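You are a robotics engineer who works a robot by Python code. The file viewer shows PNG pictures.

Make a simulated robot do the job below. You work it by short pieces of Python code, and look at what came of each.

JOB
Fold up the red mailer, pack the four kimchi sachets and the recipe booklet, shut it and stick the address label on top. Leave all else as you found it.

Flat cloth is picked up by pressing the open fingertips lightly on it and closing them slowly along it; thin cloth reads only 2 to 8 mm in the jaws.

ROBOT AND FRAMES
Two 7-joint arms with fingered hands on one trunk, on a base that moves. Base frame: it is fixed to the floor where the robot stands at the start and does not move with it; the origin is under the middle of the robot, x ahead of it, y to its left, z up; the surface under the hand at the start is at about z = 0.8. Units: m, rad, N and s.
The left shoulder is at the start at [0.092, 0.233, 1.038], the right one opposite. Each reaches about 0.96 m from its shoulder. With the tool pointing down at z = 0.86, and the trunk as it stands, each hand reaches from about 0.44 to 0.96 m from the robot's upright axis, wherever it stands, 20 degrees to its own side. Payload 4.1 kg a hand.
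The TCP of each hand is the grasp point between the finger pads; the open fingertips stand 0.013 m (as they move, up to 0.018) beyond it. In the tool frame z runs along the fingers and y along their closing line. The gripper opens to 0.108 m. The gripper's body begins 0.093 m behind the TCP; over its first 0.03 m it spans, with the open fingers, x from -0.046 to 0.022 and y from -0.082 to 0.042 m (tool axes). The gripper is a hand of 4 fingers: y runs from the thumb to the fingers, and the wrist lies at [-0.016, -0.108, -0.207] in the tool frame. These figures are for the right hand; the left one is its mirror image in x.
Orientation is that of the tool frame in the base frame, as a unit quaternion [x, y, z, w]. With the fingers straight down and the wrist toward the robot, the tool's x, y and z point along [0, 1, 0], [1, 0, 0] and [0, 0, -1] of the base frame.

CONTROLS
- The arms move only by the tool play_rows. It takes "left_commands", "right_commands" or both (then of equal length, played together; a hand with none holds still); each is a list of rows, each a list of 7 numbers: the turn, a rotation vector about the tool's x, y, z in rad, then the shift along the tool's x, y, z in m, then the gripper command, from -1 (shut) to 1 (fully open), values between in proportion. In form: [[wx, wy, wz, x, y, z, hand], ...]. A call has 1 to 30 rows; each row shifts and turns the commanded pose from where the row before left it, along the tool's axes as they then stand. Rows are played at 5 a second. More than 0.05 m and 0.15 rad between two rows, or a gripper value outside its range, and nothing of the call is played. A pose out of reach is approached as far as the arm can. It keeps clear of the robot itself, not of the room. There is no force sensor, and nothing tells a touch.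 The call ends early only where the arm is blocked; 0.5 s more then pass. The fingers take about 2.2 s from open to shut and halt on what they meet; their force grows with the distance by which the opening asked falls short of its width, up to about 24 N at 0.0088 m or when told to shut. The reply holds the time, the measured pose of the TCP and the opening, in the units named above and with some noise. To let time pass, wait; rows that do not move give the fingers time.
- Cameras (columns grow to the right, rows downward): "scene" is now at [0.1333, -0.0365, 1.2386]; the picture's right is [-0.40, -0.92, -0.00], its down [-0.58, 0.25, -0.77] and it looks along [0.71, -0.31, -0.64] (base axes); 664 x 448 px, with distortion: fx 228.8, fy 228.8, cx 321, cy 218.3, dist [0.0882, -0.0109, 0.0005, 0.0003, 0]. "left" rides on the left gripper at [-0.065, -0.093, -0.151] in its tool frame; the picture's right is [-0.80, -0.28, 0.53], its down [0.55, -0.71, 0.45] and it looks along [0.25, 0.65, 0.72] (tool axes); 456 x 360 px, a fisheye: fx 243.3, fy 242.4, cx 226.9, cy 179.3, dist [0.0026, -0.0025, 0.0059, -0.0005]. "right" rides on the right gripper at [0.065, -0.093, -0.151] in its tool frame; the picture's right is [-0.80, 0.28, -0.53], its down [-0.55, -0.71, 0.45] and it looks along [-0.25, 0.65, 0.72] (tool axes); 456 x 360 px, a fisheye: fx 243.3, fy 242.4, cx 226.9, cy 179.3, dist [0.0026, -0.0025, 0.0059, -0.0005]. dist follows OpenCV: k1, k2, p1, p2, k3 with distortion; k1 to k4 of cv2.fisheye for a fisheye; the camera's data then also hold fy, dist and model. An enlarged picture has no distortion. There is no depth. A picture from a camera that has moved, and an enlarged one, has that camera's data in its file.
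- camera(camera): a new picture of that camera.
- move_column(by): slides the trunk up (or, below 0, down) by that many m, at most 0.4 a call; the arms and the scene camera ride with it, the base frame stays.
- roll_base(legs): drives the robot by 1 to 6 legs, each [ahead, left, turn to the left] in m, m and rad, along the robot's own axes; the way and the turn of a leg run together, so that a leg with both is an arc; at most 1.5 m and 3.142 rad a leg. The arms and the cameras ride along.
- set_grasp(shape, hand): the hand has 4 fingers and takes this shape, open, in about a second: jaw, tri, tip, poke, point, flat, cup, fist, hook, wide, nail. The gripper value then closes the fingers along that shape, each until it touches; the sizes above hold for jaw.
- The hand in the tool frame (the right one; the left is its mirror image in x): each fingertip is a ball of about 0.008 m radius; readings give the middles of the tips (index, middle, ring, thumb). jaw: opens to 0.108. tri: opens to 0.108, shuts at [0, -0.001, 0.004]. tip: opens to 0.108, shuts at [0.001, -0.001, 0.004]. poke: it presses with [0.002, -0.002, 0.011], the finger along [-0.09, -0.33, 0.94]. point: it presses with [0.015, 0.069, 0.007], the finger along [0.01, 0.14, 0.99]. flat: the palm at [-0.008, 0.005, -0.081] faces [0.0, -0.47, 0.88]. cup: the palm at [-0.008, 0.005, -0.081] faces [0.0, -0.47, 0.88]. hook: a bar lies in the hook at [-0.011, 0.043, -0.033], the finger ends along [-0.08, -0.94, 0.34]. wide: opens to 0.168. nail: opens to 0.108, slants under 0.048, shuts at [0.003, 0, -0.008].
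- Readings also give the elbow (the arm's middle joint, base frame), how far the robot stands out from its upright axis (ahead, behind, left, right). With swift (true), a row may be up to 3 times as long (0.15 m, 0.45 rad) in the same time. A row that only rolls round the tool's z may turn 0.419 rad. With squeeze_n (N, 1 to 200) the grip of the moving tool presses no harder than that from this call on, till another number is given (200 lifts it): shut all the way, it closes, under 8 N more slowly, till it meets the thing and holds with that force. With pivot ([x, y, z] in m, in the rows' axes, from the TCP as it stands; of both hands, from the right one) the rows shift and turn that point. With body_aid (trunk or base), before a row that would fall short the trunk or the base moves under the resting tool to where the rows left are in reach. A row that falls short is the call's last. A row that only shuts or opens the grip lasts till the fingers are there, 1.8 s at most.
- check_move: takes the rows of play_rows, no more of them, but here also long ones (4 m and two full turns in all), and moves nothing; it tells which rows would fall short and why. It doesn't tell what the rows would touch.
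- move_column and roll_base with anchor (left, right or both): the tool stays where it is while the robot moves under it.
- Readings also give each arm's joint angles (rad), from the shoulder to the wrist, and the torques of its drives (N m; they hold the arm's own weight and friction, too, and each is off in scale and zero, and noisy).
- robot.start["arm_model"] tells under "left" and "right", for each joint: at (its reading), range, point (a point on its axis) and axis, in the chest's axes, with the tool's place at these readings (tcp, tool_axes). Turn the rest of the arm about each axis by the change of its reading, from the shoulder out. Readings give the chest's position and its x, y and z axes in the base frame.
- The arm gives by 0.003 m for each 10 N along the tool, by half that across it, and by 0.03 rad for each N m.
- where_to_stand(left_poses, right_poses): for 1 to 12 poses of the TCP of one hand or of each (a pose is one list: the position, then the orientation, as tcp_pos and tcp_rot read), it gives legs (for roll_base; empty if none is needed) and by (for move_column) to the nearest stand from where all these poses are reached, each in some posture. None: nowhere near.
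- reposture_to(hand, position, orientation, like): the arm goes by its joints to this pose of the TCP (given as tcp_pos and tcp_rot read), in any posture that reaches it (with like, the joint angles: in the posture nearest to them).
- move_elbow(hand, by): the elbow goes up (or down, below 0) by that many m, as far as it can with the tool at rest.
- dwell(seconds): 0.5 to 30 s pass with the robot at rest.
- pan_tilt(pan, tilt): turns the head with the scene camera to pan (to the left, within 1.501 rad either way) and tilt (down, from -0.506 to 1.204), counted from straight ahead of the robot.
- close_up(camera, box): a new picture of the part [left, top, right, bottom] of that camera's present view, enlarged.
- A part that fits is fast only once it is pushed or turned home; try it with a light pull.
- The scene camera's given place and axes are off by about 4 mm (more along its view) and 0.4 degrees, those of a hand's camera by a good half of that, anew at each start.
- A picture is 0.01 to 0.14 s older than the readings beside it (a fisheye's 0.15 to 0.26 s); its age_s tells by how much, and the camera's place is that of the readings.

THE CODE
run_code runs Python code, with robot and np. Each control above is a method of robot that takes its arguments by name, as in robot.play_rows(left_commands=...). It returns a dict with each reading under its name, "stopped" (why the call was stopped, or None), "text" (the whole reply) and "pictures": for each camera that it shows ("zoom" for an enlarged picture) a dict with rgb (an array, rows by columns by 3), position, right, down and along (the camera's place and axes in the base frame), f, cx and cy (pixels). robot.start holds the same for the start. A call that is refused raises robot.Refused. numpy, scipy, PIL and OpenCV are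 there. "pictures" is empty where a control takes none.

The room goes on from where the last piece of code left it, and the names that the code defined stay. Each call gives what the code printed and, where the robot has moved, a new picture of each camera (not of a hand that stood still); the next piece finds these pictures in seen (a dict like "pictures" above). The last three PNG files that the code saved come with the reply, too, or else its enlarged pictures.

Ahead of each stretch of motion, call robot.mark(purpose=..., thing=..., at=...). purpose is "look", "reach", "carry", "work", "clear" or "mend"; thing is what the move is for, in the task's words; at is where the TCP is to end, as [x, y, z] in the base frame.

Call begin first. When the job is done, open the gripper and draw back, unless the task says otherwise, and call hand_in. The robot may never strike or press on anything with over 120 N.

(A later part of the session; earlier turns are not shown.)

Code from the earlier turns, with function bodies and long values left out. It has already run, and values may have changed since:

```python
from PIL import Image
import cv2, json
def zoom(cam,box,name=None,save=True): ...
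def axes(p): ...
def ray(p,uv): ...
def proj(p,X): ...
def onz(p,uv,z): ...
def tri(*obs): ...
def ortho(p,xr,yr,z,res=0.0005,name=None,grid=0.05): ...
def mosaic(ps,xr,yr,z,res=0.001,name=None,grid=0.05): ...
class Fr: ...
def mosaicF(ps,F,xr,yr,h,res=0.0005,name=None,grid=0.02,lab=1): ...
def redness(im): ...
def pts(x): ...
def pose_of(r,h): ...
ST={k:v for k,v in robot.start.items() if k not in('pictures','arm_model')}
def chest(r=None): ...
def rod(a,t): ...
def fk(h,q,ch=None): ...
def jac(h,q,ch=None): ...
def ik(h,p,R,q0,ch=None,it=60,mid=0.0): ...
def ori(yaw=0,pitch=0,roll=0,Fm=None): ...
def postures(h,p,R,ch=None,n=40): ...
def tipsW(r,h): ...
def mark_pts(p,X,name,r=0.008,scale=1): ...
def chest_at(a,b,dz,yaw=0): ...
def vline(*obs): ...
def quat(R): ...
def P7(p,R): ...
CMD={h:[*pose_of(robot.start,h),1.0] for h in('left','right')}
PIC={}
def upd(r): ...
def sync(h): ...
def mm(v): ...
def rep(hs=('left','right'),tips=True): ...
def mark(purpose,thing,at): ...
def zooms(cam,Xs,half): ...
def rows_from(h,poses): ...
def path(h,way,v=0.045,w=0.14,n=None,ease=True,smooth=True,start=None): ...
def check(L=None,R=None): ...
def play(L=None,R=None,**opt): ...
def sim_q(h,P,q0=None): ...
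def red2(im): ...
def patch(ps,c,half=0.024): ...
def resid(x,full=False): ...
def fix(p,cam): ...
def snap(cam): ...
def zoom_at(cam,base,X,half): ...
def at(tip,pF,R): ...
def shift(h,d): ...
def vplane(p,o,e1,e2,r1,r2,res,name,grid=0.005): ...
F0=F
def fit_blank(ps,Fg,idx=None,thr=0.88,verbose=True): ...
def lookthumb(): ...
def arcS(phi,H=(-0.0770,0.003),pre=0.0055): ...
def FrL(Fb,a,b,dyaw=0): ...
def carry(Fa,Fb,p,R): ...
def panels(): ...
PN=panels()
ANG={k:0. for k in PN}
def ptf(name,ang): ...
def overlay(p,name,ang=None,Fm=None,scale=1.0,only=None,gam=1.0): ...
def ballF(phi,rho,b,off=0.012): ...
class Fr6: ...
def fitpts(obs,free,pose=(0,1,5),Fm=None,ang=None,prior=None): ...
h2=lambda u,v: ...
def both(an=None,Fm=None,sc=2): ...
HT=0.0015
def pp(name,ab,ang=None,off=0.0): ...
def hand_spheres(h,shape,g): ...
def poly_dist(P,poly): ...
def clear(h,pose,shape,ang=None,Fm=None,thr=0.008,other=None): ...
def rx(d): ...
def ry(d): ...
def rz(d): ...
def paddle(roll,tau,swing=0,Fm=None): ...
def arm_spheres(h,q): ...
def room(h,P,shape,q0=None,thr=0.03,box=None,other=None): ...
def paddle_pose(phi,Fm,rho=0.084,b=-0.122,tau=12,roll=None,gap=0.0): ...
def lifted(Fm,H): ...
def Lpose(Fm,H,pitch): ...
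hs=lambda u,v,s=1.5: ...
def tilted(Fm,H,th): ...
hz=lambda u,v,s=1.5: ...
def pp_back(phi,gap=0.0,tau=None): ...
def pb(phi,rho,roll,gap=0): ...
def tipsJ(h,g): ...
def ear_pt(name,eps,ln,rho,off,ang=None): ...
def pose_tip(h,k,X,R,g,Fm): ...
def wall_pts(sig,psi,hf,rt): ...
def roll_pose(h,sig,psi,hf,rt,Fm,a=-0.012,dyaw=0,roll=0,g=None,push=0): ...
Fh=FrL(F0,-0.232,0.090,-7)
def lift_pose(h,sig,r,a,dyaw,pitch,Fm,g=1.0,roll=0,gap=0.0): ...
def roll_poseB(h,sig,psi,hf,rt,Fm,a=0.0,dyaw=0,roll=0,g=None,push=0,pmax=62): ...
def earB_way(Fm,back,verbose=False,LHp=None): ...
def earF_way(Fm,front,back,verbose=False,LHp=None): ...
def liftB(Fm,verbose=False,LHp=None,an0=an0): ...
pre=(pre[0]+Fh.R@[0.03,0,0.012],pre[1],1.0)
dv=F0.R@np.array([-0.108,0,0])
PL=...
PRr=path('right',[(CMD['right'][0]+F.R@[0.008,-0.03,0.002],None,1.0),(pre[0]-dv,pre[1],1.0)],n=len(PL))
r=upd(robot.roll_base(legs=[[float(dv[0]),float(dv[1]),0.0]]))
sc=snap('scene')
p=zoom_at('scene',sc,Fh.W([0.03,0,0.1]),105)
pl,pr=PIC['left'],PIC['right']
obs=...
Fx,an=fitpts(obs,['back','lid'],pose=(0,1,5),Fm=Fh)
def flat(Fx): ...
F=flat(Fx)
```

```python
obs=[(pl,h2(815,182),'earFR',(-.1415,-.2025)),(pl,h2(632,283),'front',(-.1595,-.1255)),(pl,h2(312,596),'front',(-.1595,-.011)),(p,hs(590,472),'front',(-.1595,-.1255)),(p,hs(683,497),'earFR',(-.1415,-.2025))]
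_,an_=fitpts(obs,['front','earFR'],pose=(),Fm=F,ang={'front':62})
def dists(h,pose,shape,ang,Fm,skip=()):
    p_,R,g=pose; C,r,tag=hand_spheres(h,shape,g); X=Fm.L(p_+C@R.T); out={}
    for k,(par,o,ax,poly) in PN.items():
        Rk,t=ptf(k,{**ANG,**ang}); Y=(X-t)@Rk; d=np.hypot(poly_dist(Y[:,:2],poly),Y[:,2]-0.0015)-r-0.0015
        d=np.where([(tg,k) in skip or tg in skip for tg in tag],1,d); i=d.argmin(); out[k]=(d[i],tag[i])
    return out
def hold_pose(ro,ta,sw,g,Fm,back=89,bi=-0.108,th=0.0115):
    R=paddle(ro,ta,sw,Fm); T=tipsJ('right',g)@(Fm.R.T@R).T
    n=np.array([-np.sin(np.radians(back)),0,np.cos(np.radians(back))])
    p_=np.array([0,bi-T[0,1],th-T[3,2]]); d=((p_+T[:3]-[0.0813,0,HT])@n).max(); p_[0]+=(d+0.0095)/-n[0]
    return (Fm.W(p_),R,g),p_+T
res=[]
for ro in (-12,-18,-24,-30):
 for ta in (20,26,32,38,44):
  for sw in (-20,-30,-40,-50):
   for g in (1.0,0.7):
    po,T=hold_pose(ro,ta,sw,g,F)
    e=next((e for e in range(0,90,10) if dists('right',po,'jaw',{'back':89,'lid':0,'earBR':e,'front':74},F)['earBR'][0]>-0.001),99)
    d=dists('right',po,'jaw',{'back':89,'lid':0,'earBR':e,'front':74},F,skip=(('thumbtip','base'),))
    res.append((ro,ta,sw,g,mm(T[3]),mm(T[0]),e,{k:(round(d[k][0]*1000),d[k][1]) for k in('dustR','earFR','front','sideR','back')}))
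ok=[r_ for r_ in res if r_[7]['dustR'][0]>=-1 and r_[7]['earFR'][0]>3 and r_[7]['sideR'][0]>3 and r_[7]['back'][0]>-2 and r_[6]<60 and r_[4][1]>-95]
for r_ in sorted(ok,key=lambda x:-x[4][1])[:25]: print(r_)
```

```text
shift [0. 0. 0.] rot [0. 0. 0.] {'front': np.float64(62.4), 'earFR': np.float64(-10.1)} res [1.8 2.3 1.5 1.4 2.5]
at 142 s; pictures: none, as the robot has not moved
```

```python
for r_ in res:
    if r_[3]==1.0 and r_[0] in(-18,-24) : print(r_[:4],r_[4].round(0),r_[5].round(0),r_[6],{k:v for k,v in r_[7].items()})
```

```text
(-18, 20, -20, 1.0) [ -19. -128.   12.] [  92. -108.   60.] 99 {'dustR': (7, 'index'), 'earFR': (53, 'thumbtip'), 'front': (52, 'thumbtip'), 'sideR': (0, 'thumbtip'), 'back': (-3, 'index')}
(-18, 20, -30, 1.0) [ -18. -108.   12.] [  92. -108.   67.] 99 {'dustR': (2, 'index'), 'earFR': (41, 'cam'), 'front': (54, 'thumbtip'), 'sideR': (7, 'thumbtip'), 'back': (-6, 'index')}
(-18, 20, -40, 1.0) [-13. -88.  12.] [  92. -108.   73.] 99 {'dustR': (-2, 'index'), 'earFR': (8, 'flange'), 'front': (55, 'cam'), 'sideR': (1, 'flange'), 'back': (-7, 'index')}
(-18, 20, -50, 1.0) [ -4. -69.  12.] [  92. -108.   77.] 99 {'dustR': (-6, 'index'), 'earFR': (-21, 'flange'), 'front': (26, 'cam'), 'sideR': (-20, 'flange'), 'back': (-9, 'index')}
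(-18, 26, -20, 1.0) [ -19. -133.   12.] [  92. -108.   58.] 99 {'dustR': (6, 'index'), 'earFR': (53, 'thumbtip'), 'front': (53, 'thumbtip'), 'sideR': (-1, 'thumbtip'), 'back': (-4, 'index')}
(-18, 26, -30, 1.0) [ -18. -114.   12.] [  92. -108.   67.] 99 {'dustR': (-1, 'index'), 'earFR': (45, 'flange'), 'front': (54, 'thumbtip'), 'sideR': (6, 'thumbtip'), 'back': (-7, 'index')}
(-18, 26, -40, 1.0) [-13. -94.  12.] [  92. -108.   75.] 99 {'dustR': (-6, 'index'), 'earFR': (13, 'flange'), 'front': (56, 'cam'), 'sideR': (14, 'thumb'), 'back': (-7, 'index')}
(-18, 26, -50, 1.0) [ -4. -76.  12.] [  92. -108.   81.] 99 {'dustR': (-9, 'index'), 'earFR': (-16, 'flange'), 'front': (27, 'cam'), 'sideR': (-5, 'flange'), 'back': (-7, 'index')}
(-18, 32, -20, 1.0) [ -19. -138.   12.] [  92. -108.   55.] 99 {'dustR': (4, 'index'), 'earFR': (54, 'thumbtip'), 'front': (53, 'thumbtip'), 'sideR': (0, 'thumbtip'), 'back': (-4, 'index')}
(-18, 32, -30, 1.0) [ -18. -120.   12.] [  92. -108.   66.] 99 {'dustR': (-3, 'index'), 'earFR': (48, 'flange'), 'front': (54, 'thumbtip'), 'sideR': (3, 'thumbtip'), 'back': (-7, 'index')}
(-18, 32, -40, 1.0) [ -13. -101.   12.] [  92. -108.   76.] 99 {'dustR': (-8, 'index'), 'earFR': (17, 'flange'), 'front': (57, 'cam'), 'sideR': (13, 'thumbtip'), 'back': (-7, 'index')}
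(-18, 32, -50, 1.0) [ -4. -83.  12.] [  92. -108.   84.] 50 {'dustR': (-9, 'index'), 'earFR': (-11, 'flange'), 'front': (30, 'cam'), 'sideR': (9, 'flange'), 'back': (-3, 'indextip')}
(-18, 38, -20, 1.0) [ -19. -142.   12.] [  92. -108.   52.] 99 {'dustR': (3, 'index'), 'earFR': (55, 'thumbtip'), 'front': (54, 'thumbtip'), 'sideR': (-1, 'thumbtip'), 'back': (-5, 'index')}
(-18, 38, -30, 1.0) [ -18. -125.   12.] [  92. -108.   65.] 99 {'dustR': (-5, 'index'), 'earFR': (51, 'flange'), 'front': (54, 'thumbtip'), 'sideR': (0, 'thumbtip'), 'back': (-8, 'index')}
(-18, 38, -40, 1.0) [ -13. -108.   12.] [  92. -108.   76.] 99 {'dustR': (-8, 'index'), 'earFR': (21, 'flange'), 'front': (58, 'cam'), 'sideR': (10, 'thumbtip'), 'back': (-6, 'index')}
(-18, 38, -50, 1.0) [ -4. -91.  12.] [  92. -108.   86.] 40 {'dustR': (-9, 'index'), 'earFR': (-7, 'flange'), 'front': (33, 'cam'), 'sideR': (20, 'thumb'), 'back': (0, 'indextip')}
(-18, 44, -20, 1.0) [ -20. -146.   12.] [  92. -108.   48.] 99 {'dustR': (2, 'index'), 'earFR': (55, 'thumbtip'), 'front': (55, 'thumbtip'), 'sideR': (0, 'thumbtip'), 'back': (-5, 'index')}
(-18, 44, -30, 1.0) [ -18. -131.   12.] [  92. -108.   63.] 99 {'dustR': (-5, 'index'), 'earFR': (54, 'thumbtip'), 'front': (54, 'thumbtip'), 'sideR': (0, 'thumbtip'), 'back': (-9, 'index')}
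(-18, 44, -40, 1.0) [ -13. -115.   12.] [  92. -108.   76.] 30 {'dustR': (-8, 'index'), 'earFR': (27, 'flange'), 'front': (59, 'thumbtip'), 'sideR': (7, 'thumbtip'), 'back': (-6, 'index')}
(-18, 44, -50, 1.0) [ -4. -99.  12.] [  92. -108.   87.] 30 {'dustR': (-9, 'index'), 'earFR': (0, 'flange'), 'front': (36, 'cam'), 'sideR': (17, 'thumbtip'), 'back': (2, 'indextip')}
(-24, 20, -20, 1.0) [ -13. -132.   12.] [  92. -108.   71.] 99 {'dustR': (-2, 'index'), 'earFR': (59, 'thumbtip'), 'front': (59, 'thumbtip'), 'sideR': (-1, 'thumbtip'), 'back': (-3, 'index')}
(-24, 20, -30, 1.0) [ -11. -112.   12.] [  92. -108.   78.] 99 {'dustR': (-7, 'index'), 'earFR': (38, 'cam'), 'front': (60, 'thumbtip'), 'sideR': (6, 'thumbtip'), 'back': (-5, 'index')}
(-24, 20, -40, 1.0) [ -7. -92.  12.] [  92. -108.   83.] 99 {'dustR': (-9, 'index'), 'earFR': (9, 'cam'), 'front': (60, 'cam'), 'sideR': (1, 'flange'), 'back': (-4, 'index')}
(-24, 20, -50, 1.0) [  1. -72.  12.] [  92. -108.   86.] 60 {'dustR': (-9, 'index'), 'earFR': (-13, 'flange'), 'front': (31, 'cam'), 'sideR': (-27, 'flange'), 'back': (-3, 'index')}
(-24, 26, -20, 1.0) [ -13. -138.   12.] [  92. -108.   68.] 99 {'dustR': (-3, 'index'), 'earFR': (60, 'thumbtip'), 'front': (60, 'thumbtip'), 'sideR': (-1, 'thumbtip'), 'back': (-3, 'index')}
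(-24, 26, -30, 1.0) [ -11. -119.   12.] [  92. -108.   77.] 99 {'dustR': (-8, 'index'), 'earFR': (46, 'cam'), 'front': (60, 'thumbtip'), 'sideR': (4, 'thumbtip'), 'back': (-5, 'index')}
(-24, 26, -40, 1.0) [ -7. -99.  12.] [  92. -108.   84.] 40 {'dustR': (-9, 'index'), 'earFR': (18, 'cam'), 'front': (61, 'cam'), 'sideR': (12, 'thumb'), 'back': (-2, 'index')}
(-24, 26, -50, 1.0) [  1. -80.  12.] [  92. -108.   90.] 50 {'dustR': (-9, 'index'), 'earFR': (-6, 'flange'), 'front': (32, 'cam'), 'sideR': (-11, 'flange'), 'back': (1, 'index')}
(-24, 32, -20, 1.0) [ -13. -144.   12.] [  92. -108.   65.] 99 {'dustR': (-3, 'index'), 'earFR': (61, 'thumbtip'), 'front': (61, 'thumbtip'), 'sideR': (0, 'thumbtip'), 'back': (-4, 'index')}
(-24, 32, -30, 1.0) [ -12. -125.   12.] [  92. -108.   76.] 99 {'dustR': (-9, 'index'), 'earFR': (54, 'cam'), 'front': (60, 'thumbtip'), 'sideR': (0, 'thumbtip'), 'back': (-5, 'index')}
(-24, 32, -40, 1.0) [  -7. -107.   12.] [  92. -108.   85.] 30 {'dustR': (-9, 'index'), 'earFR': (27, 'cam'), 'front': (62, 'cam'), 'sideR': (10, 'thumbtip'), 'back': (0, 'indextip')}
(-24, 32, -50, 1.0) [  2. -88.  12.] [  92. -108.   92.] 40 {'dustR': (-9, 'index'), 'earFR': (0, 'flange'), 'front': (34, 'cam'), 'sideR': (4, 'flange'), 'back': (5, 'indextip')}
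(-24, 38, -20, 1.0) [ -13. -149.   12.] [  92. -108.   61.] 99 {'dustR': (-3, 'index'), 'earFR': (62, 'thumbtip'), 'front': (62, 'thumbtip'), 'sideR': (-1, 'thumbtip'), 'back': (-5, 'index')}
(-24, 38, -30, 1.0) [ -12. -132.   12.] [  92. -108.   74.] 99 {'dustR': (-9, 'index'), 'earFR': (59, 'cam'), 'front': (60, 'thumbtip'), 'sideR': (-1, 'thumbtip'), 'back': (-5, 'index')}
(-24, 38, -40, 1.0) [  -7. -114.   12.] [  92. -108.   84.] 20 {'dustR': (-9, 'index'), 'earFR': (33, 'flange'), 'front': (64, 'cam'), 'sideR': (6, 'thumbtip'), 'back': (0, 'indextip')}
(-24, 38, -50, 1.0) [  2. -97.  12.] [  92. -108.   94.] 30 {'dustR': (-9, 'mid'), 'earFR': (6, 'flange'), 'front': (37, 'cam'), 'sideR': (16, 'thumb'), 'back': (7, 'indextip')}
(-24, 44, -20, 1.0) [ -13. -154.   12.] [  92. -108.   56.] 99 {'dustR': (-4, 'index'), 'earFR': (63, 'thumbtip'), 'front': (64, 'thumbtip'), 'sideR': (-1, 'thumbtip'), 'back': (-5, 'index')}
(-24, 44, -30, 1.0) [ -12. -138.   12.] [  92. -108.   71.] 99 {'dustR': (-9, 'index'), 'earFR': (62, 'thumbtip'), 'front': (61, 'thumbtip'), 'sideR': (-1, 'thumbtip'), 'back': (-6, 'index')}
(-24, 44, -40, 1.0) [  -7. -122.   12.] [  92. -108.   83.] 10 {'dustR': (-9, 'index'), 'earFR': (38, 'flange'), 'front': (65, 'thumbtip'), 'sideR': (1, 'thumbtip'), 'back': (0, 'indextip')}
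(-24, 44, -50, 1.0) [   2. -106.   12.] [  92. -108.   94.] 0 {'dustR': (-10, 'mid'), 'earFR': (11, 'flange'), 'front': (40, 'cam'), 'sideR': (12, 'thumbtip'), 'back': (8, 'indextip')}
at 142 s; pictures: none, as the robot has not moved
```

```python
ANG.update(back=45,lid=3,earFR=-10)
from scipy.optimize import minimize
def hp(x,Fm=None):
    Fm=Fm or F; ro,ta,sw,a,b=x[:5]; R=paddle(ro,ta,sw,Fm); return pose_tip('right',3,np.array([a/1000,b/1000,0.0115]),R,1.0,Fm)
def cost(x,verbose=False):
    po=hp(x); an={'back':89,'lid':0,'earBR':x[5],'dustR':x[6],'front':74}
    d=dists('right',po,'jaw',an,F,skip=(('thumbtip','base'),)); T=F.L(po[0]+tipsJ('right',1)@po[1].T)
    cw=min(d['back'][0],d['lid'][0])*1000
    pen=lambda k,m:max(0,m-d[k][0]*1000)**2
    c=-x[4]+2*cw**2+3*(pen('earBR',0)+pen('dustR',0)+pen('earFR',8)+pen('front',8)+pen('sideR',8)+pen('innerR',14)+pen('rimR',10))+0.004*x[5]**2+max(0,x[6]-5)**2+max(0,-x[6])**2+max(0,-x[5])**2
    if verbose: print(x.round(1),'tips',mm(T).tolist(),{k:(round(v[0]*1000),v[1]) for k,v in d.items() if v[0]<0.02})
    return c
best=None
for x0 in ([-18,26,-40,-8,-90,30,3],[-12,24,-35,-12,-80,40,3],[-10,30,-40,-8,-80,45,3]):
    s=minimize(cost,x0,method='Powell',options=dict(maxfev=900,xtol=0.05,ftol=1e-3)); cost(s.x,True); print(s.fun)
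    if best is None or s.fun<best.fun: best=s
```

```text
[ -8.2  25.  -39.3  -9.2 -89.5  43.    0.6] tips [[103.1, -110.6, 57.1], [106.8, -118.8, 40.4], [108.1, -129.9, 25.6], [-9.2, -89.5, 11.5]] {'base': (9, 'thumb'), 'back': (0, 'index'), 'lid': (12, 'index'), 'earFR': (8, 'flange'), 'earBR': (0, 'index'), 'sideR': (15, 'thumb'), 'rimR': (16, 'flange'), 'innerR': (14, 'flange'), 'dustR': (9, 'index')}
96.93563971178466
[-13.7  27.6 -34.7 -12.8 -84.9  38.4  -0.3] tips [[98.5, -90.4, 63.7], [104.0, -99.1, 47.7], [107.2, -110.7, 33.8], [-12.8, -84.9, 11.5]] {'base': (10, 'thumb'), 'back': (-8, 'index'), 'lid': (-4, 'index'), 'earFR': (12, 'wrist'), 'earBR': (-8, 'palm'), 'sideR': (20, 'thumb'), 'innerR': (19, 'wrist'), 'dustR': (-3, 'index')}
436.0408392186119
[ -0.2  35.6 -38.1  -5.3 -84.6  49.    3.8] tips [[111.2, -104.3, 45.8], [112.2, -115.7, 30.6], [111.0, -129.2, 18.1], [-5.3, -84.6, 11.5]] {'base': (12, 'thumb'), 'back': (0, 'index'), 'lid': (12, 'index'), 'earFR': (11, 'wrist'), 'earBR': (0, 'index'), 'dustR': (4, 'index')}
94.17009676439868
at 142 s; pictures: none, as the robot has not moved
```

```python
def cost2(y,ro=-6,ta=30,sw=-39,v=False): return cost(np.r_[ro,ta,sw,y[0],-87,y[1],0],v)
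s=minimize(cost2,[-7,45],method='Powell'); cost2(s.x,v=True)
XH=np.r_[-6,30,-39,s.x[0]+2,-87]
HOLD=hp(XH)
up=lambda po,dz:(po[0]+np.array([0,0,dz]),po[1],po[2])
print('now',mm(F.L(tipsW(ST,'right'))).tolist())
way=[paddle_pose(44,F,rho=0.078,b=-0.165,tau=20,roll=32,gap=0.006),paddle_pose(44,F,rho=0.078,b=-0.120,tau=20,roll=34,gap=0.005),paddle_pose(60,F,rho=0.076,b=-0.122,tau=22,roll=22)]
w75=pose_tip('right',0,np.array([0.113,-0.107,0.068]),paddle(8,26,-20,F),1.0,F)
way+=[w75,up(HOLD,0.012)]
for w_,ph in zip(way,(45,45,60,75,87)): print(ph,mm(F.L(w_[0]+tipsJ('right',1)@w_[1].T)).tolist(),clear('right',w_,'jaw',{'back':ph,'front':74},F,0.004))
Lh=(F.W([0.0,0.035,0.007]),ori(-28,14,0,F),-1)
PL=path('left',[(F.W([-0.035,-0.03,0.024]),ori(-24,14,0,F),-1),(F.W([-0.002,0.03,0.02]),Lh[1],-1),Lh],v=0.025)
P1=path('right',way[:2],n=len(PL)); P2=path('right',way[2:],v=0.013,w=0.12,start=P1[-1])
print(len(PL),len(P2)); check(L=PL,R=P1+P2); room('right',P1+P2,'jaw',None,0.03)
print(clear('right',HOLD,'jaw',{'back':88},F,0.0,other=(Lh,'jaw')))
```

```text
[ -6.   30.  -39.   -6.  -87.   47.6   0. ] tips [[107.7, -105.7, 54.7], [110.6, -115.4, 38.6], [111.2, -127.7, 24.8], [-6.0, -87.0, 11.5]] {'base': (11, 'thumb'), 'back': (0, 'index'), 'lid': (10, 'index'), 'earFR': (5, 'wrist'), 'earBR': (0, 'palm'), 'sideR': (19, 'thumb'), 'dustR': (6, 'index')}
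now [[130.9, -183.3, 56.0], [125.4, -187.8, 39.6], [118.5, -196.9, 25.2], [19.1, -208.1, 99.8]]
45 [[148.2, -150.6, 44.5], [138.9, -156.0, 28.8], [130.5, -165.0, 15.1], [43.1, -175.6, 103.4]] []
45 [[147.5, -105.9, 45.3], [137.6, -111.1, 29.8], [128.7, -120.0, 16.4], [44.1, -129.6, 107.6]] ['palm-earBR -5', 'index-dustR 1']
60 [[127.5, -105.7, 62.6], [121.3, -112.1, 45.8], [115.8, -122.0, 31.2], [15.9, -135.7, 104.7]] ['indextip-back -0', 'indextip-lid -0', 'ring-earBR -7', 'index-dustR -3']
75 [[113.0, -107.0, 68.0], [111.3, -115.3, 51.0], [108.8, -126.7, 36.7], [-10.0, -108.3, 69.9]] ['index-back -3', 'index-lid 0', 'ring-earBR -9', 'index-dustR -9']
87 [[109.7, -105.7, 66.7], [112.6, -115.4, 50.6], [113.2, -127.7, 36.8], [-4.0, -87.0, 23.5]] ['index-back -1', 'mid-earBR -10', 'index-dustR -5']
6 11
check: every row is in reach
left fingertips at the last pose, as now bent (base frame): [[0.487, 0.077, 0.804], [0.491, 0.101, 0.807], [0.508, 0.109, 0.809], [0.487, 0.087, 0.808]]
right fingertips at the last pose, as now bent (base frame): [[0.567, -0.07, 0.866], [0.568, -0.08, 0.849], [0.567, -0.092, 0.837], [0.459, -0.03, 0.822]]
right rows 17 ik err 0.0059 q [ 1.39  0.69 -1.83  1.79  2.83  1.04  0.06] {'table': (0.008, 'ring', 2)}
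['thumbtip-base -1', 'ring-earBR -11']
at 142 s; pictures: scene
```

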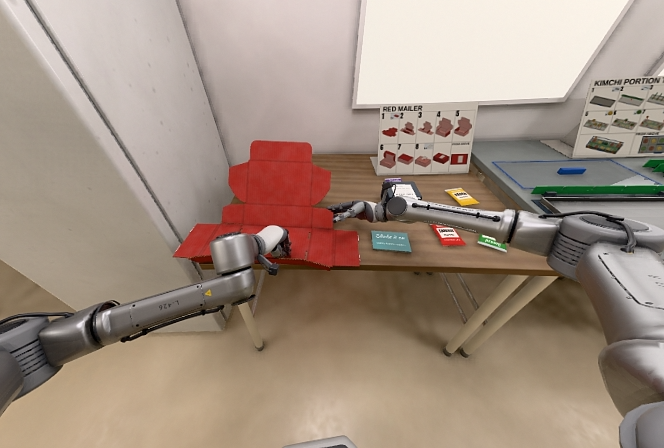

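```python
mark('reach','red mailer: hold the base and get behind the back wall',P1[-1][0])
r=play(L=PL,R=P1); rep()
sc=snap('scene'); p=zoom_at('scene',sc,F.W([0.03,0,0.08]),90)
overlay(p,'c',{'front':74},F,1.5); both({'front':74},F)
```

```text
left tcp [-1.5 35.2 13.4] meas-cmd [-1.5  0.2  6.4] rot err [-0.012 -0.003  0.004] open 0.0000 jaw
   tips tool [[-10.8, 7.3, 5.2], [11.6, -4.3, -0.4], [26.9, 3.8, -0.7], [-3.1, 1.5, -0.3]] 
   tips F [[0.7, 21.7, 10.2], [0.2, 47.4, 12.7], [14.3, 57.2, 15.0], [-1.8, 31.8, 14.1]]
   q [ 0.85  0.92 -1.17  1.84  0.6  -0.6   0.71] tau [14.02, 8.17, 4.54, 1.65, -0.36, -0.8, -0.21] elbow [-0.41  0.32  0.22]
right tcp [  94.7 -119.7   74.4] meas-cmd [-1.3  1.2 -1.7] rot err [-0.001 -0.002 -0.006] open 0.1049 jaw
   tips tool [[8.6, 60.2, 4.7], [-9.2, 62.4, 4.3], [-26.9, 61.8, -0.5], [-7.1, -61.4, 1.8]] 
   tips F [[145.3, -104.2, 44.0], [137.3, -109.3, 28.8], [128.4, -119.0, 16.0], [42.2, -128.7, 105.8]]
   q [ 1.09  0.81 -1.25  1.47  1.93 -0.36  1.38] tau [25.77, 8.51, 11.34, 2.95, -0.46, 0.7, -0.19] elbow [-0.17 -0.57  0.27]
t 143.5
at 143 s; pictures: scene, right, left, c.png, a.png, b.png
```

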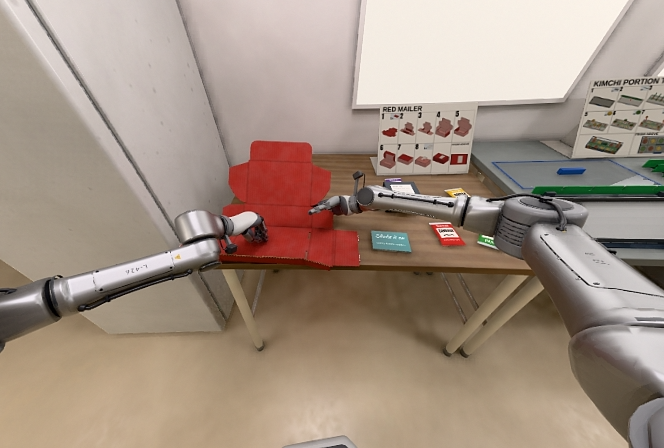

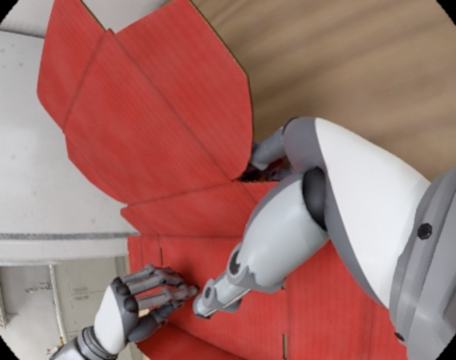

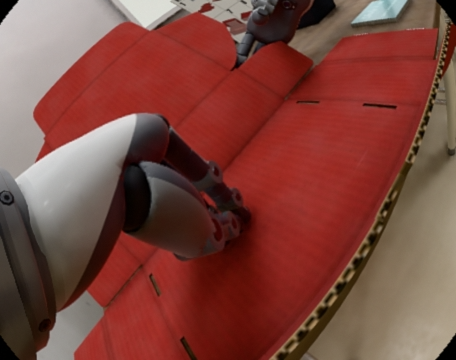

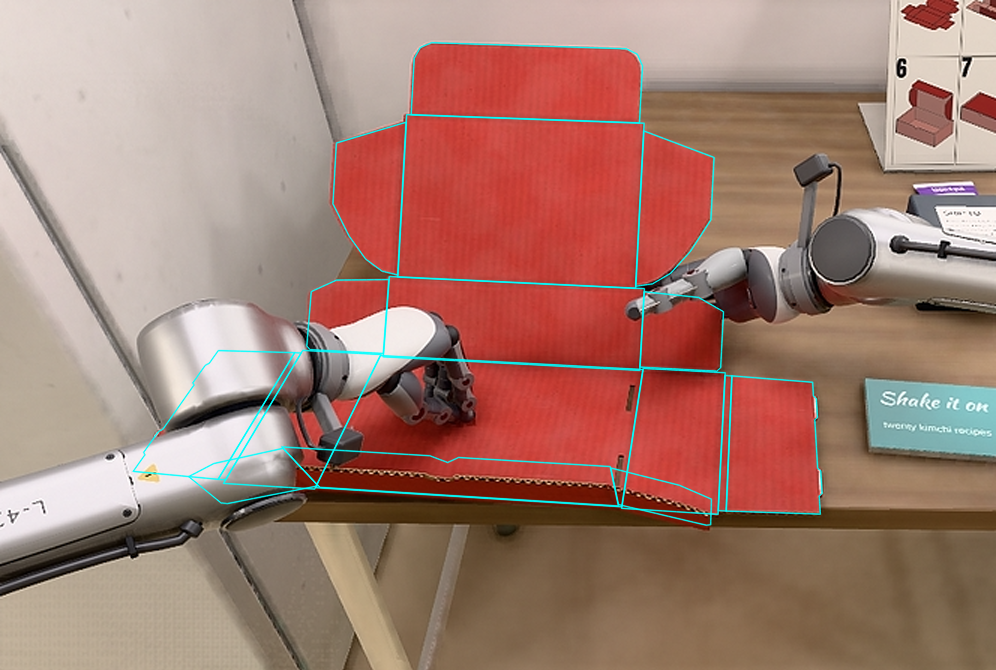

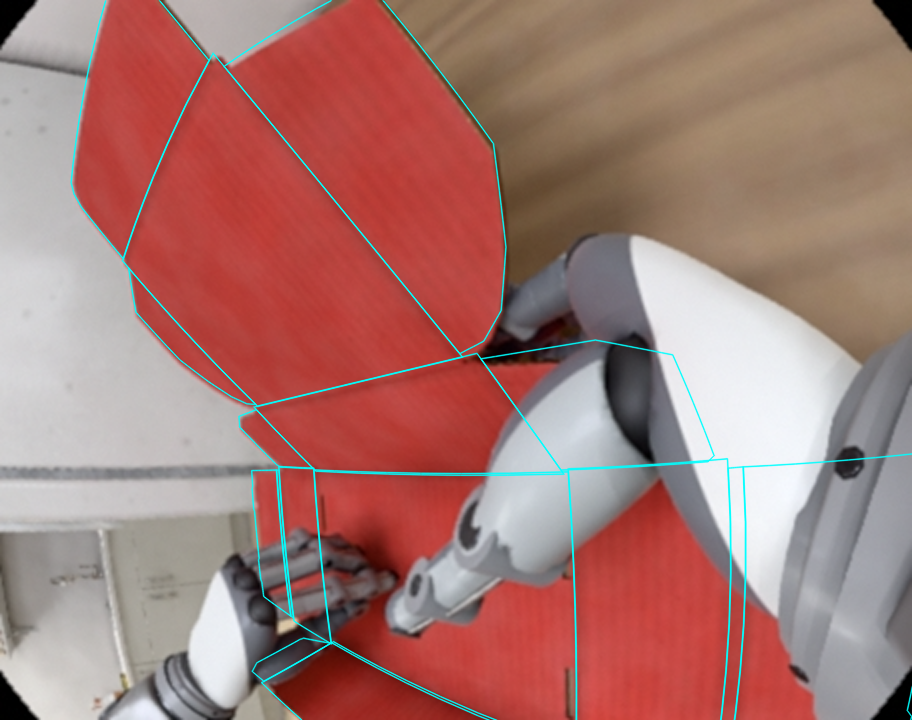

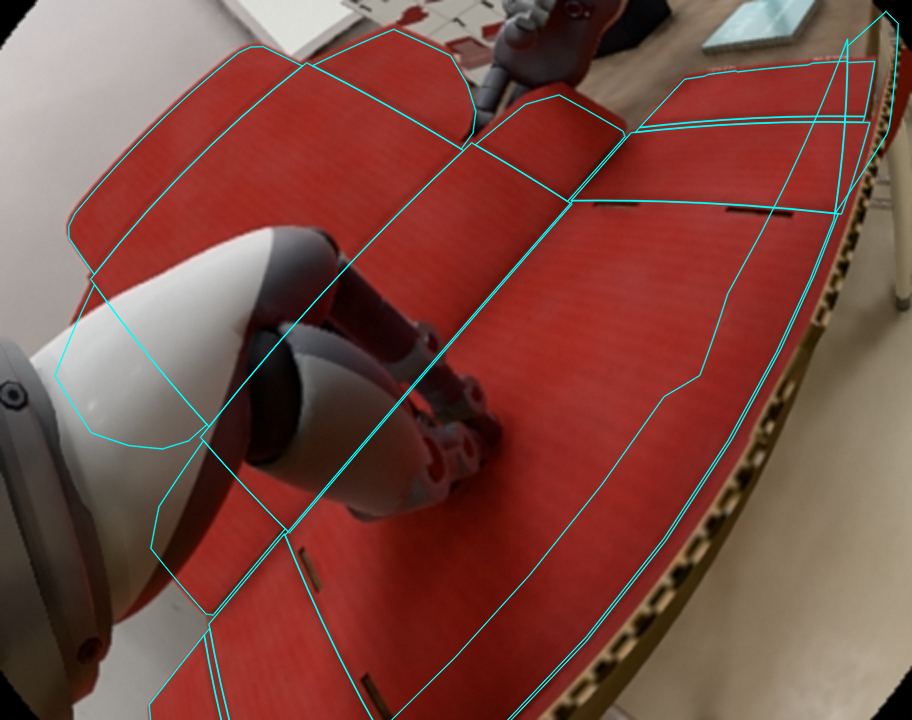

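```python
ANG.update(front=60)
PL=path('left',[(CMD['left'][0]+np.array([0,0,-0.003]),None,-1)],n=2,ease=False)
P2=path('right',way[2:4]+[up(HOLD,0.012),up(HOLD,0.001)],v=0.013,w=0.12)
mark('work','red mailer: hold the back wall upright and the base down',P2[-1][0])
r=play(L=PL,R=P2); rep()
sc=snap('scene'); p=zoom_at('scene',sc,F.W([0.03,0,0.1]),100)
an={'back':88,'earBR':47,'lid':0}
overlay(p,'c',an,F,1.5); both(an,F)
```

```text
left tcp [-1.3 34.6 14.1] meas-cmd [-1.3 -0.4 10.1] rot err [-0.019 -0.001  0.001] open 0.0000 jaw
   tips tool [[-11.3, 7.0, 5.8], [11.6, -4.3, -0.4], [26.9, 3.8, -0.7], [-3.1, 1.5, -0.3]] 
   tips F [[0.7, 20.7, 10.3], [0.4, 46.8, 13.4], [14.4, 56.7, 15.7], [-1.6, 31.2, 14.8]]
   q [ 0.85  0.91 -1.17  1.82  0.61 -0.59  0.7 ] tau [10.47, 6.26, 1.49, 1.39, 0.21, -1.45, -0.29] elbow [-0.41  0.32  0.22]
right tcp [  47.3 -102.7   44.2] meas-cmd [-4.7 -3.3  9.6] rot err [-0.005 -0.05  -0.033] open 0.1032 jaw
   tips tool [[8.2, 60.7, 4.6], [-9.2, 62.4, 4.3], [-27.9, 62.7, -0.3], [-7.1, -61.4, 1.8]] 
   tips F [[104.6, -107.8, 65.7], [108.2, -118.0, 51.9], [109.2, -132.0, 38.7], [-8.6, -91.7, 20.3]]
   q [ 0.44  0.39 -0.78  1.64 -0.43 -0.59  2.07] tau [4.44, 1.13, -1.38, 0.23, 3.02, -0.65, 0.72] elbow [-0.32 -0.52  0.04]
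t 146.4
at 146 s; pictures: scene, right, c.png, a.png, b.png
```

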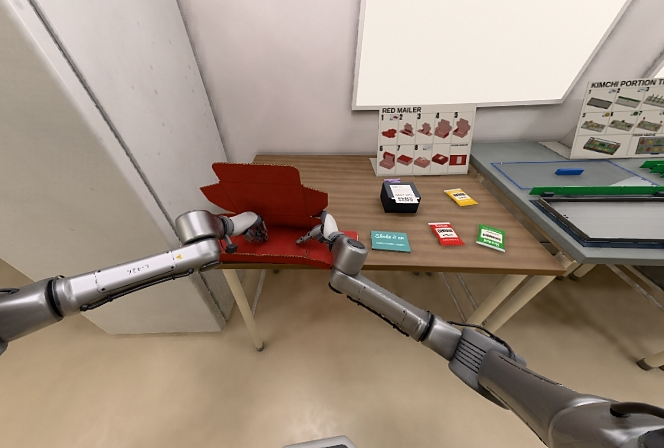

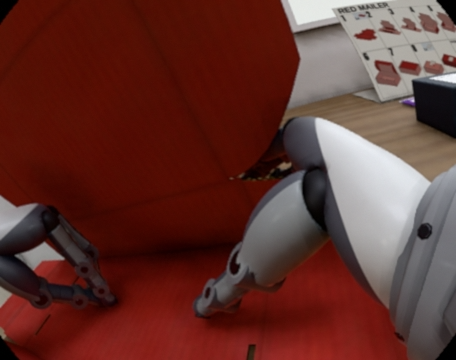

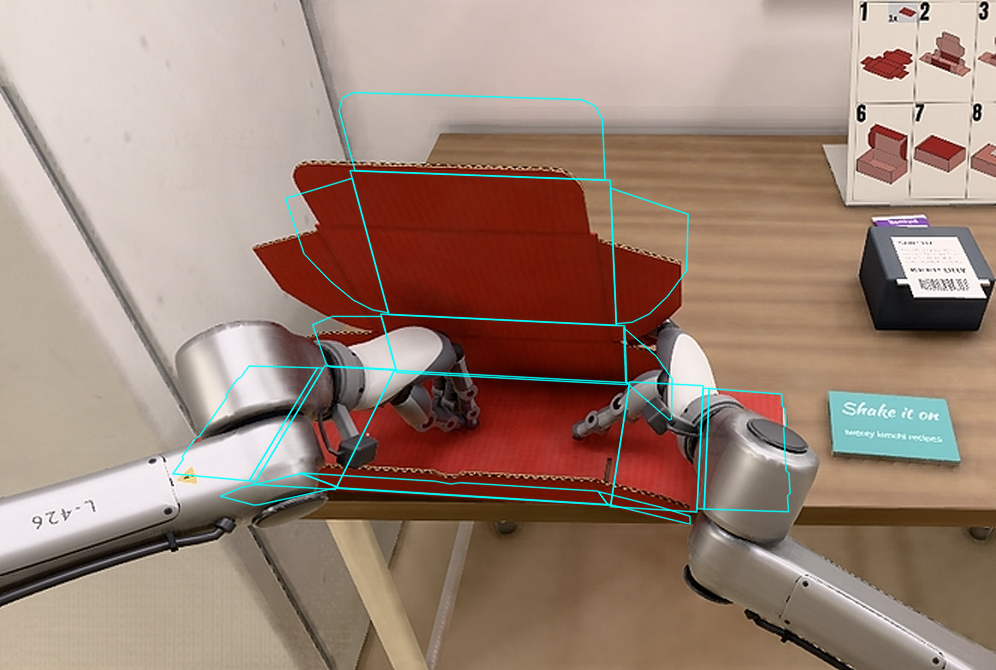

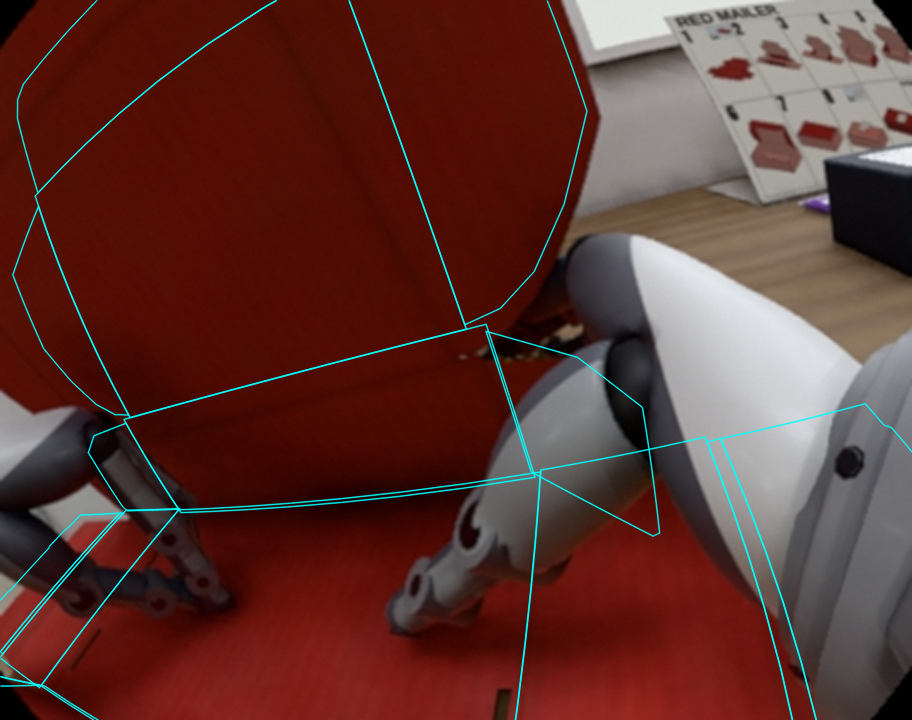

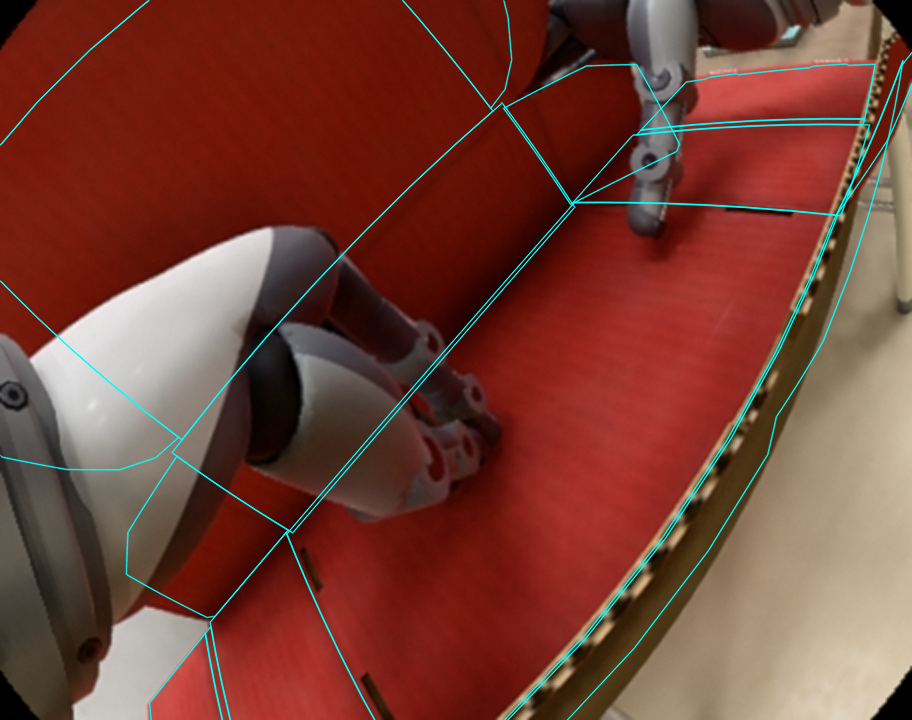

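```python
pl,pr=PIC['left'],PIC['right']
z1=zoom_at('scene',sc,F.W([0.03,-0.19,0.04]),28)
zl=zoom_at('left',pl,F.W([0.05,-0.17,0.05]),60)
zr=zoom_at('right',pr,F.W([0.06,-0.15,0.05]),70)
for z,n in((z1,'a'),(zl,'b'),(zr,'c')):
    im=np.clip(255*(z['rgb']/255.)**0.55,0,255).astype(np.uint8); Image.fromarray(cv2.resize(im,None,fx=1.5,fy=1.5,interpolation=cv2.INTER_CUBIC)).save(n+'.png')
room('right',[pose_of(ST,'right')+(1.0,)],'jaw',ST['right_joint angles'],0.05)
obs=[(p,hs(254,246),'dustL',(.289,.186)),(p,hs(681,262),'dustR',(.289,-.186)),(pr,h2(461,357),'lid',(.16,-.117)),(p,hs(597,236),'lid',(.3195,-.117)),(p,hs(317,226),'lid',(.3195,.117))]
fitpts(obs,['back','lid','dustR'],pose=(),Fm=F,ang={'back':100})
```

```text
right rows 1 ik err 0.0000 q [ 0.45  0.39 -0.77  1.63 -0.43 -0.59  2.07] {'table': (0.024, 'thumb', 0)}
shift [0. 0. 0.] rot [0. 0. 0.] {'back': np.float64(103.7), 'lid': np.float64(4.3), 'dustR': np.float64(-1.7)} res [1.  2.2 0.9 1.8 1.1]
at 146 s; pictures: a.png, b.png, c.png
```

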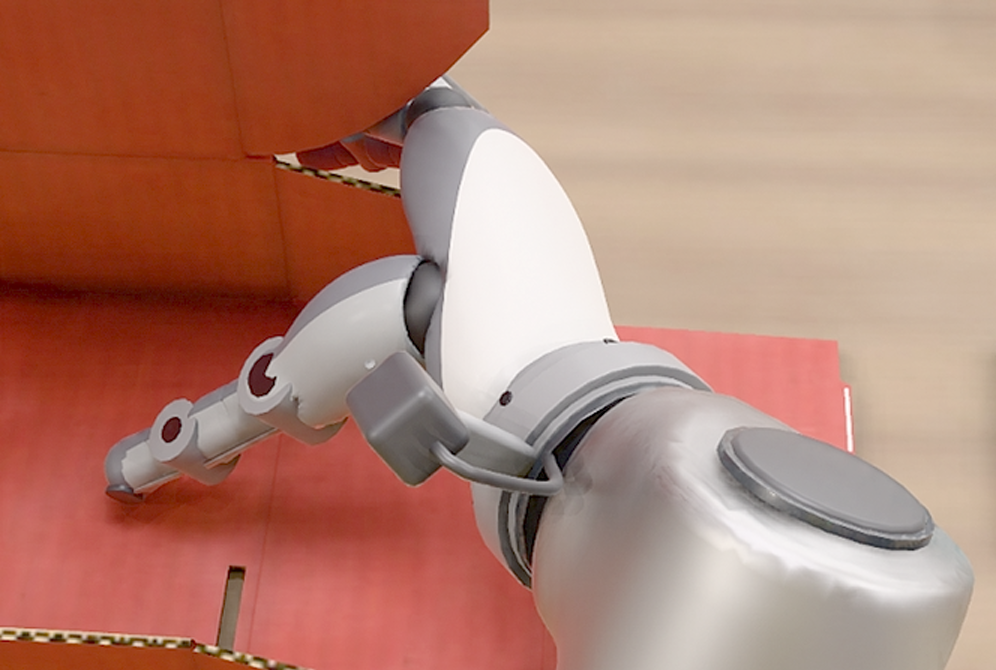

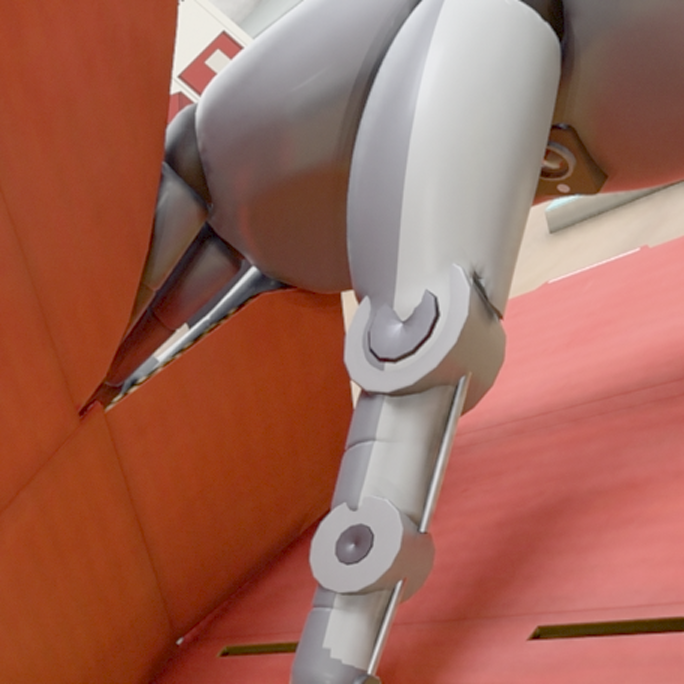

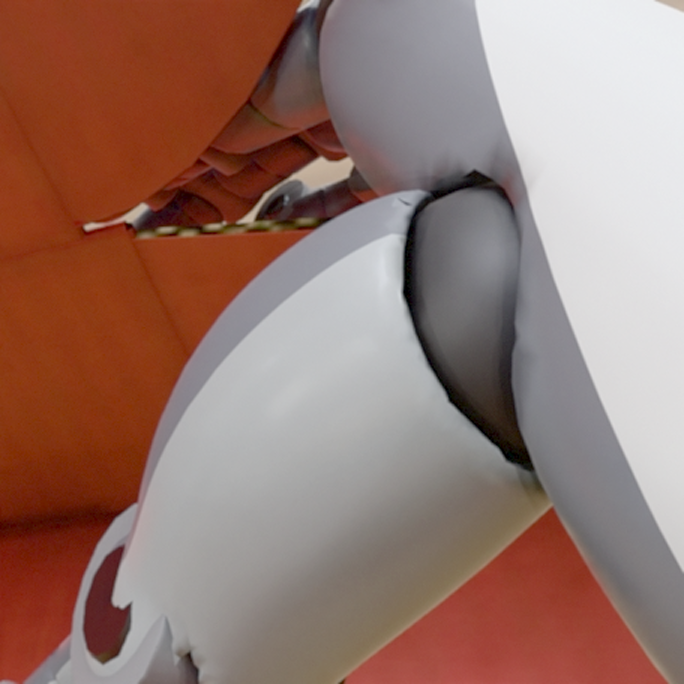

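```python
cur=pose_of(ST,'right')+(1.0,)
for e in (0,5,10,15,20): print(e,dists('right',cur,'jaw',{'back':103.7,'lid':4,'earBR':e},F)['earBR'])
def wall_on(po,eps=3):
    for b_ in np.arange(110,50,-1.):
        d=dists('right',po,'jaw',{'back':b_,'lid':1,'earBR':eps,'front':85},F)
        k=min(('back','lid','earBR','dustR'),key=lambda k:d[k][0])
        if d[k][0]<0: return b_,k,d[k][1]
for ro,ta,sw,a,b in ((-15,34,-39,10,-90),(-18,34,-39,10,-92),(-18,38,-42,14,-92),(-22,36,-42,14,-92),(-22,36,-46,18,-86),(-26,36,-46,18,-88),(-15,30,-36,6,-96),(-12,28,-36,8,-98)):
    po=hp([ro,ta,sw,a,b]); d=dists('right',po,'jaw',{'back':89,'lid':1,'earBR':3,'front':85},F,skip=(('thumbtip','base'),))
    print((ro,ta,sw,a,b),wall_on(po),mm(F.L(po[0]+tipsJ('right',1)@po[1].T))[:3].round(0).tolist(),{k:(round(v[0]*1000),v[1]) for k,v in d.items() if v[0]<0.015 and k!='base'})
```

```text
0 (np.float64(-0.011531765185154497), 'ring')
5 (np.float64(-0.007052775731548519), 'ring')
10 (np.float64(-0.0029143808066740434), 'palm')
15 (np.float64(-0.0033072285091034167), 'palm')
20 (np.float64(-0.0004125694654000902), 'palm')
(-15, 34, -39, 10, -90) (np.float64(110.0), 'earBR', 'palm') [[118.0, -96.0, 70.0], [124.0, -106.0, 56.0], [127.0, -119.0, 43.0]] {'back': (5, 'index'), 'lid': (7, 'index'), 'earFR': (8, 'wrist'), 'earBR': (-7, 'ring'), 'dustR': (-7, 'index')}
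(-18, 34, -39, 10, -92) (np.float64(110.0), 'earBR', 'palm') [[115.0, -95.0, 75.0], [122.0, -105.0, 60.0], [126.0, -118.0, 48.0]] {'back': (5, 'index'), 'lid': (5, 'index'), 'earFR': (12, 'wrist'), 'earBR': (-6, 'ring'), 'dustR': (-9, 'index')}
(-18, 38, -42, 14, -92) (np.float64(110.0), 'dustR', 'palm') [[117.0, -96.0, 78.0], [124.0, -107.0, 64.0], [128.0, -120.0, 53.0]] {'back': (8, 'index'), 'lid': (5, 'index'), 'earFR': (6, 'wrist'), 'earBR': (-7, 'ring'), 'dustR': (-9, 'index')}
(-22, 36, -42, 14, -92) (np.float64(110.0), 'dustR', 'palm') [[114.0, -94.0, 84.0], [122.0, -104.0, 70.0], [127.0, -117.0, 58.0]] {'back': (8, 'index'), 'lid': (2, 'index'), 'earFR': (10, 'wrist'), 'earBR': (-7, 'ring'), 'dustR': (-10, 'index')}
(-22, 36, -46, 18, -86) (np.float64(110.0), 'dustR', 'palm') [[114.0, -95.0, 87.0], [122.0, -105.0, 74.0], [128.0, -118.0, 62.0]] {'back': (9, 'index'), 'lid': (1, 'index'), 'earFR': (-2, 'wrist'), 'earBR': (-8, 'ring'), 'innerR': (10, 'wrist'), 'dustR': (-8, 'index')}
(-26, 36, -46, 18, -88) (np.float64(110.0), 'dustR', 'palm') [[110.0, -93.0, 93.0], [120.0, -103.0, 80.0], [126.0, -116.0, 68.0]] {'back': (12, 'index'), 'lid': (-1, 'index'), 'earFR': (5, 'wrist'), 'earBR': (-5, 'ring'), 'innerR': (2, 'wrist'), 'dustR': (-5, 'index')}
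(-15, 30, -36, 6, -96) (np.float64(110.0), 'earBR', 'palm') [[116.0, -100.0, 67.0], [122.0, -110.0, 52.0], [125.0, -122.0, 38.0]] {'back': (6, 'index'), 'lid': (11, 'index'), 'earBR': (-9, 'ring'), 'dustR': (-2, 'index')}
(-12, 28, -36, 8, -98) (np.float64(110.0), 'earBR', 'palm') [[120.0, -107.0, 62.0], [125.0, -116.0, 46.0], [128.0, -128.0, 32.0]] {'back': (13, 'index'), 'earBR': (-11, 'ring'), 'sideR': (13, 'thumb'), 'dustR': (7, 'index')}
at 146 s; pictures: none, as the robot has not moved
```

```python
def thumb_way(Fm):
    W=[]
    for X,ro,ta,sw in (((.122,-.228,.030),-10,28,-22),((.122,-.192,.024),-10,28,-22),((.092,-.190,.028),-8,27,-22),((.060,-.172,.040),-4,25,-21),((.044,-.138,.048),0,22,-20),((.042,-.105,.048),2,19,-20),((.050,-.082,.047),2,17,-18)):
        W.append(pose_tip('right',3,np.array(X),paddle(ro,ta,sw,Fm),1.0,Fm))
    return W
def ear_eps(h,po,name,an,Fm,e0=0):
    for e in np.arange(e0,181,3.):
        if dists(h,po,'jaw',{**an,name:e},Fm)[name][0]>-0.0005: return e
TW=thumb_way(F)
for bk in (50,70,88):
    e=0
    for po in path('right',TW[1:],start=TW[0],v=0.006):
        e=ear_eps('right',po,'earBR',{'back':bk},F,e) or e
    print('back',bk,'ear ends at',e)
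for po in TW: print(mm(F.L(po[0])),[c for c in clear('right',po,'jaw',{'back':50,'lid':3,'earBR':175},F,0.006,other=(pose_of(ST,'left')+(-1,),'jaw'))])
for ro,ta,sw,b,h_ in ((0,16,-15,-.078,.043),(0,14,-15,-.078,.042),(3,14,-12,-.078,.042),(0,16,-15,-.083,.043),(3,16,-8,-.08,.043)):
    po=(F.W([0.0813,b,h_]),paddle(ro,ta,sw,F),-0.88)
    print((ro,ta,sw,b),clear('right',po,'jaw',{'back':88,'lid':1,'earBR':176,'front':85},F,0.008)); room('right',[po],'jaw',None,0.03)
```

```text
back 50 ear ends at 138.0
back 70 ear ends at 144.0
back 88 ear ends at 147.0
[ 180.8 -223.4   47.4] []
[ 180.8 -187.4   41.4] []
[ 151.3 -186.7   43.6] []
[ 120.3 -170.    51.5] []
[ 105.  -137.2   55.2] ['index-dustR 2']
[ 103.2 -105.3   53.3] ['index-dustR -6']
[111.2 -80.5  51.6] ['index-lid 6', 'index-dustR -12']
(0, 16, -15, -0.078) ['indextip-back -0', 'thumbtip-earBR -0', 'ringtip-table 8']
right rows 1 ik err 0.0000 q [ 0.72  0.56 -1.02  1.37  0.23 -0.06  2.13] {'table': (-0.006, 'drum', 0)}
(0, 14, -15, -0.078) ['ringtip-base 8', 'indextip-back -0', 'thumbtip-earBR -0', 'ringtip-table 7']
right rows 1 ik err 0.0000 q [ 0.7   0.54 -0.99  1.34  0.2  -0.02  2.15] {'table': (-0.015, 'drum', 0)}
(3, 14, -12, -0.078) ['ringtip-base 6', 'midtip-back -1', 'thumbtip-earBR -0', 'ringtip-table 6']
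right rows 1 ik err 0.0000 q [ 0.77  0.58 -1.09  1.35  0.34  0.01  2.15] {'table': (-0.007, 'drum', 0)}
(0, 16, -15, -0.083) ['indextip-back -0', 'thumbtip-earBR 0', 'ringtip-table 8']
right rows 1 ik err 0.0000 q [ 0.72  0.57 -1.02  1.38  0.23 -0.06  2.13] {'table': (-0.006, 'drum', 0)}
(3, 16, -8, -0.08) ['ringtip-base 7', 'midtip-back -1', 'thumbtip-earBR 0', 'ringtip-table 7']
right rows 1 ik err 0.0000 q [ 0.87  0.64 -1.25  1.34  0.49  0.07  2.12] {'table': (0.004, 'drum', 0)}
at 146 s; pictures: none, as the robot has not moved
```

```python
for ro,ta,sw,b,h_ in ((3,22,-12,-.08,.043),(3,25,-12,-.08,.043),(3,28,-12,-.08,.042),(3,28,-12,-.085,.042),(6,25,-10,-.08,.042)):
    po=(F.W([0.0813,b,h_]),paddle(ro,ta,sw,F),-0.88)
    print((ro,ta,sw,b),mm(F.L(po[0]+tipsJ('right',-0.88)@po[1].T)).round(0).tolist(),clear('right',po,'jaw',{'back':88,'lid':1,'earBR':176,'front':85},F,0.008)); room('right',[po],'jaw',None,0.04,box={'back':88,'earBR':176,'front':85})
```

```text
(3, 22, -12, -0.08) [[92.0, -72.0, 49.0], [91.0, -79.0, 31.0], [91.0, -89.0, 16.0], [69.0, -78.0, 44.0]] ['ringtip-base 8', 'midtip-back -1', 'thumbtip-earBR 0', 'thumb-dustR 4', 'ringtip-table 8']
right rows 1 ik err 0.0000 q [ 0.84  0.64 -1.16  1.44  0.47 -0.16  2.05] {'table': (0.011, 'ring', 0)}
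(3, 25, -12, -0.08) [[92.0, -71.0, 48.0], [91.0, -79.0, 31.0], [91.0, -91.0, 16.0], [69.0, -78.0, 44.0]] ['midtip-back -1', 'thumbtip-earBR 0', 'thumb-dustR 0']
right rows 1 ik err 0.0000 q [ 0.86  0.65 -1.17  1.46  0.51 -0.22  2.  ] {'table': (0.013, 'ring', 0)}
(3, 28, -12, -0.08) [[92.0, -71.0, 47.0], [91.0, -80.0, 30.0], [91.0, -92.0, 16.0], [69.0, -78.0, 42.0]] ['ringtip-base 8', 'midtip-back -1', 'thumbtip-earBR -0', 'thumb-dustR -3']
right rows 1 ik err 0.0000 q [ 0.88  0.66 -1.18  1.49  0.55 -0.28  1.96] {'table': (0.013, 'ring', 0)}
(3, 28, -12, -0.085) [[92.0, -76.0, 47.0], [91.0, -85.0, 30.0], [91.0, -97.0, 16.0], [69.0, -83.0, 42.0]] ['ringtip-base 8', 'midtip-back -1', 'thumbtip-earBR 0', 'thumb-dustR 0']
right rows 1 ik err 0.0000 q [ 0.88  0.67 -1.18  1.49  0.55 -0.28  1.96] {'table': (0.013, 'ring', 0)}
(6, 25, -10, -0.08) [[92.0, -71.0, 47.0], [91.0, -79.0, 30.0], [89.0, -90.0, 15.0], [69.0, -78.0, 43.0]] ['ringtip-base 6', 'ringtip-back -2', 'thumbtip-earBR -0', 'thumb-dustR -1', 'ringtip-table 7']
right rows 1 ik err 0.0001 q [ 0.91  0.67 -1.23  1.47  0.64 -0.21  1.98] {'table': (0.01, 'ring', 0)}
at 146 s; pictures: none, as the robot has not moved
```

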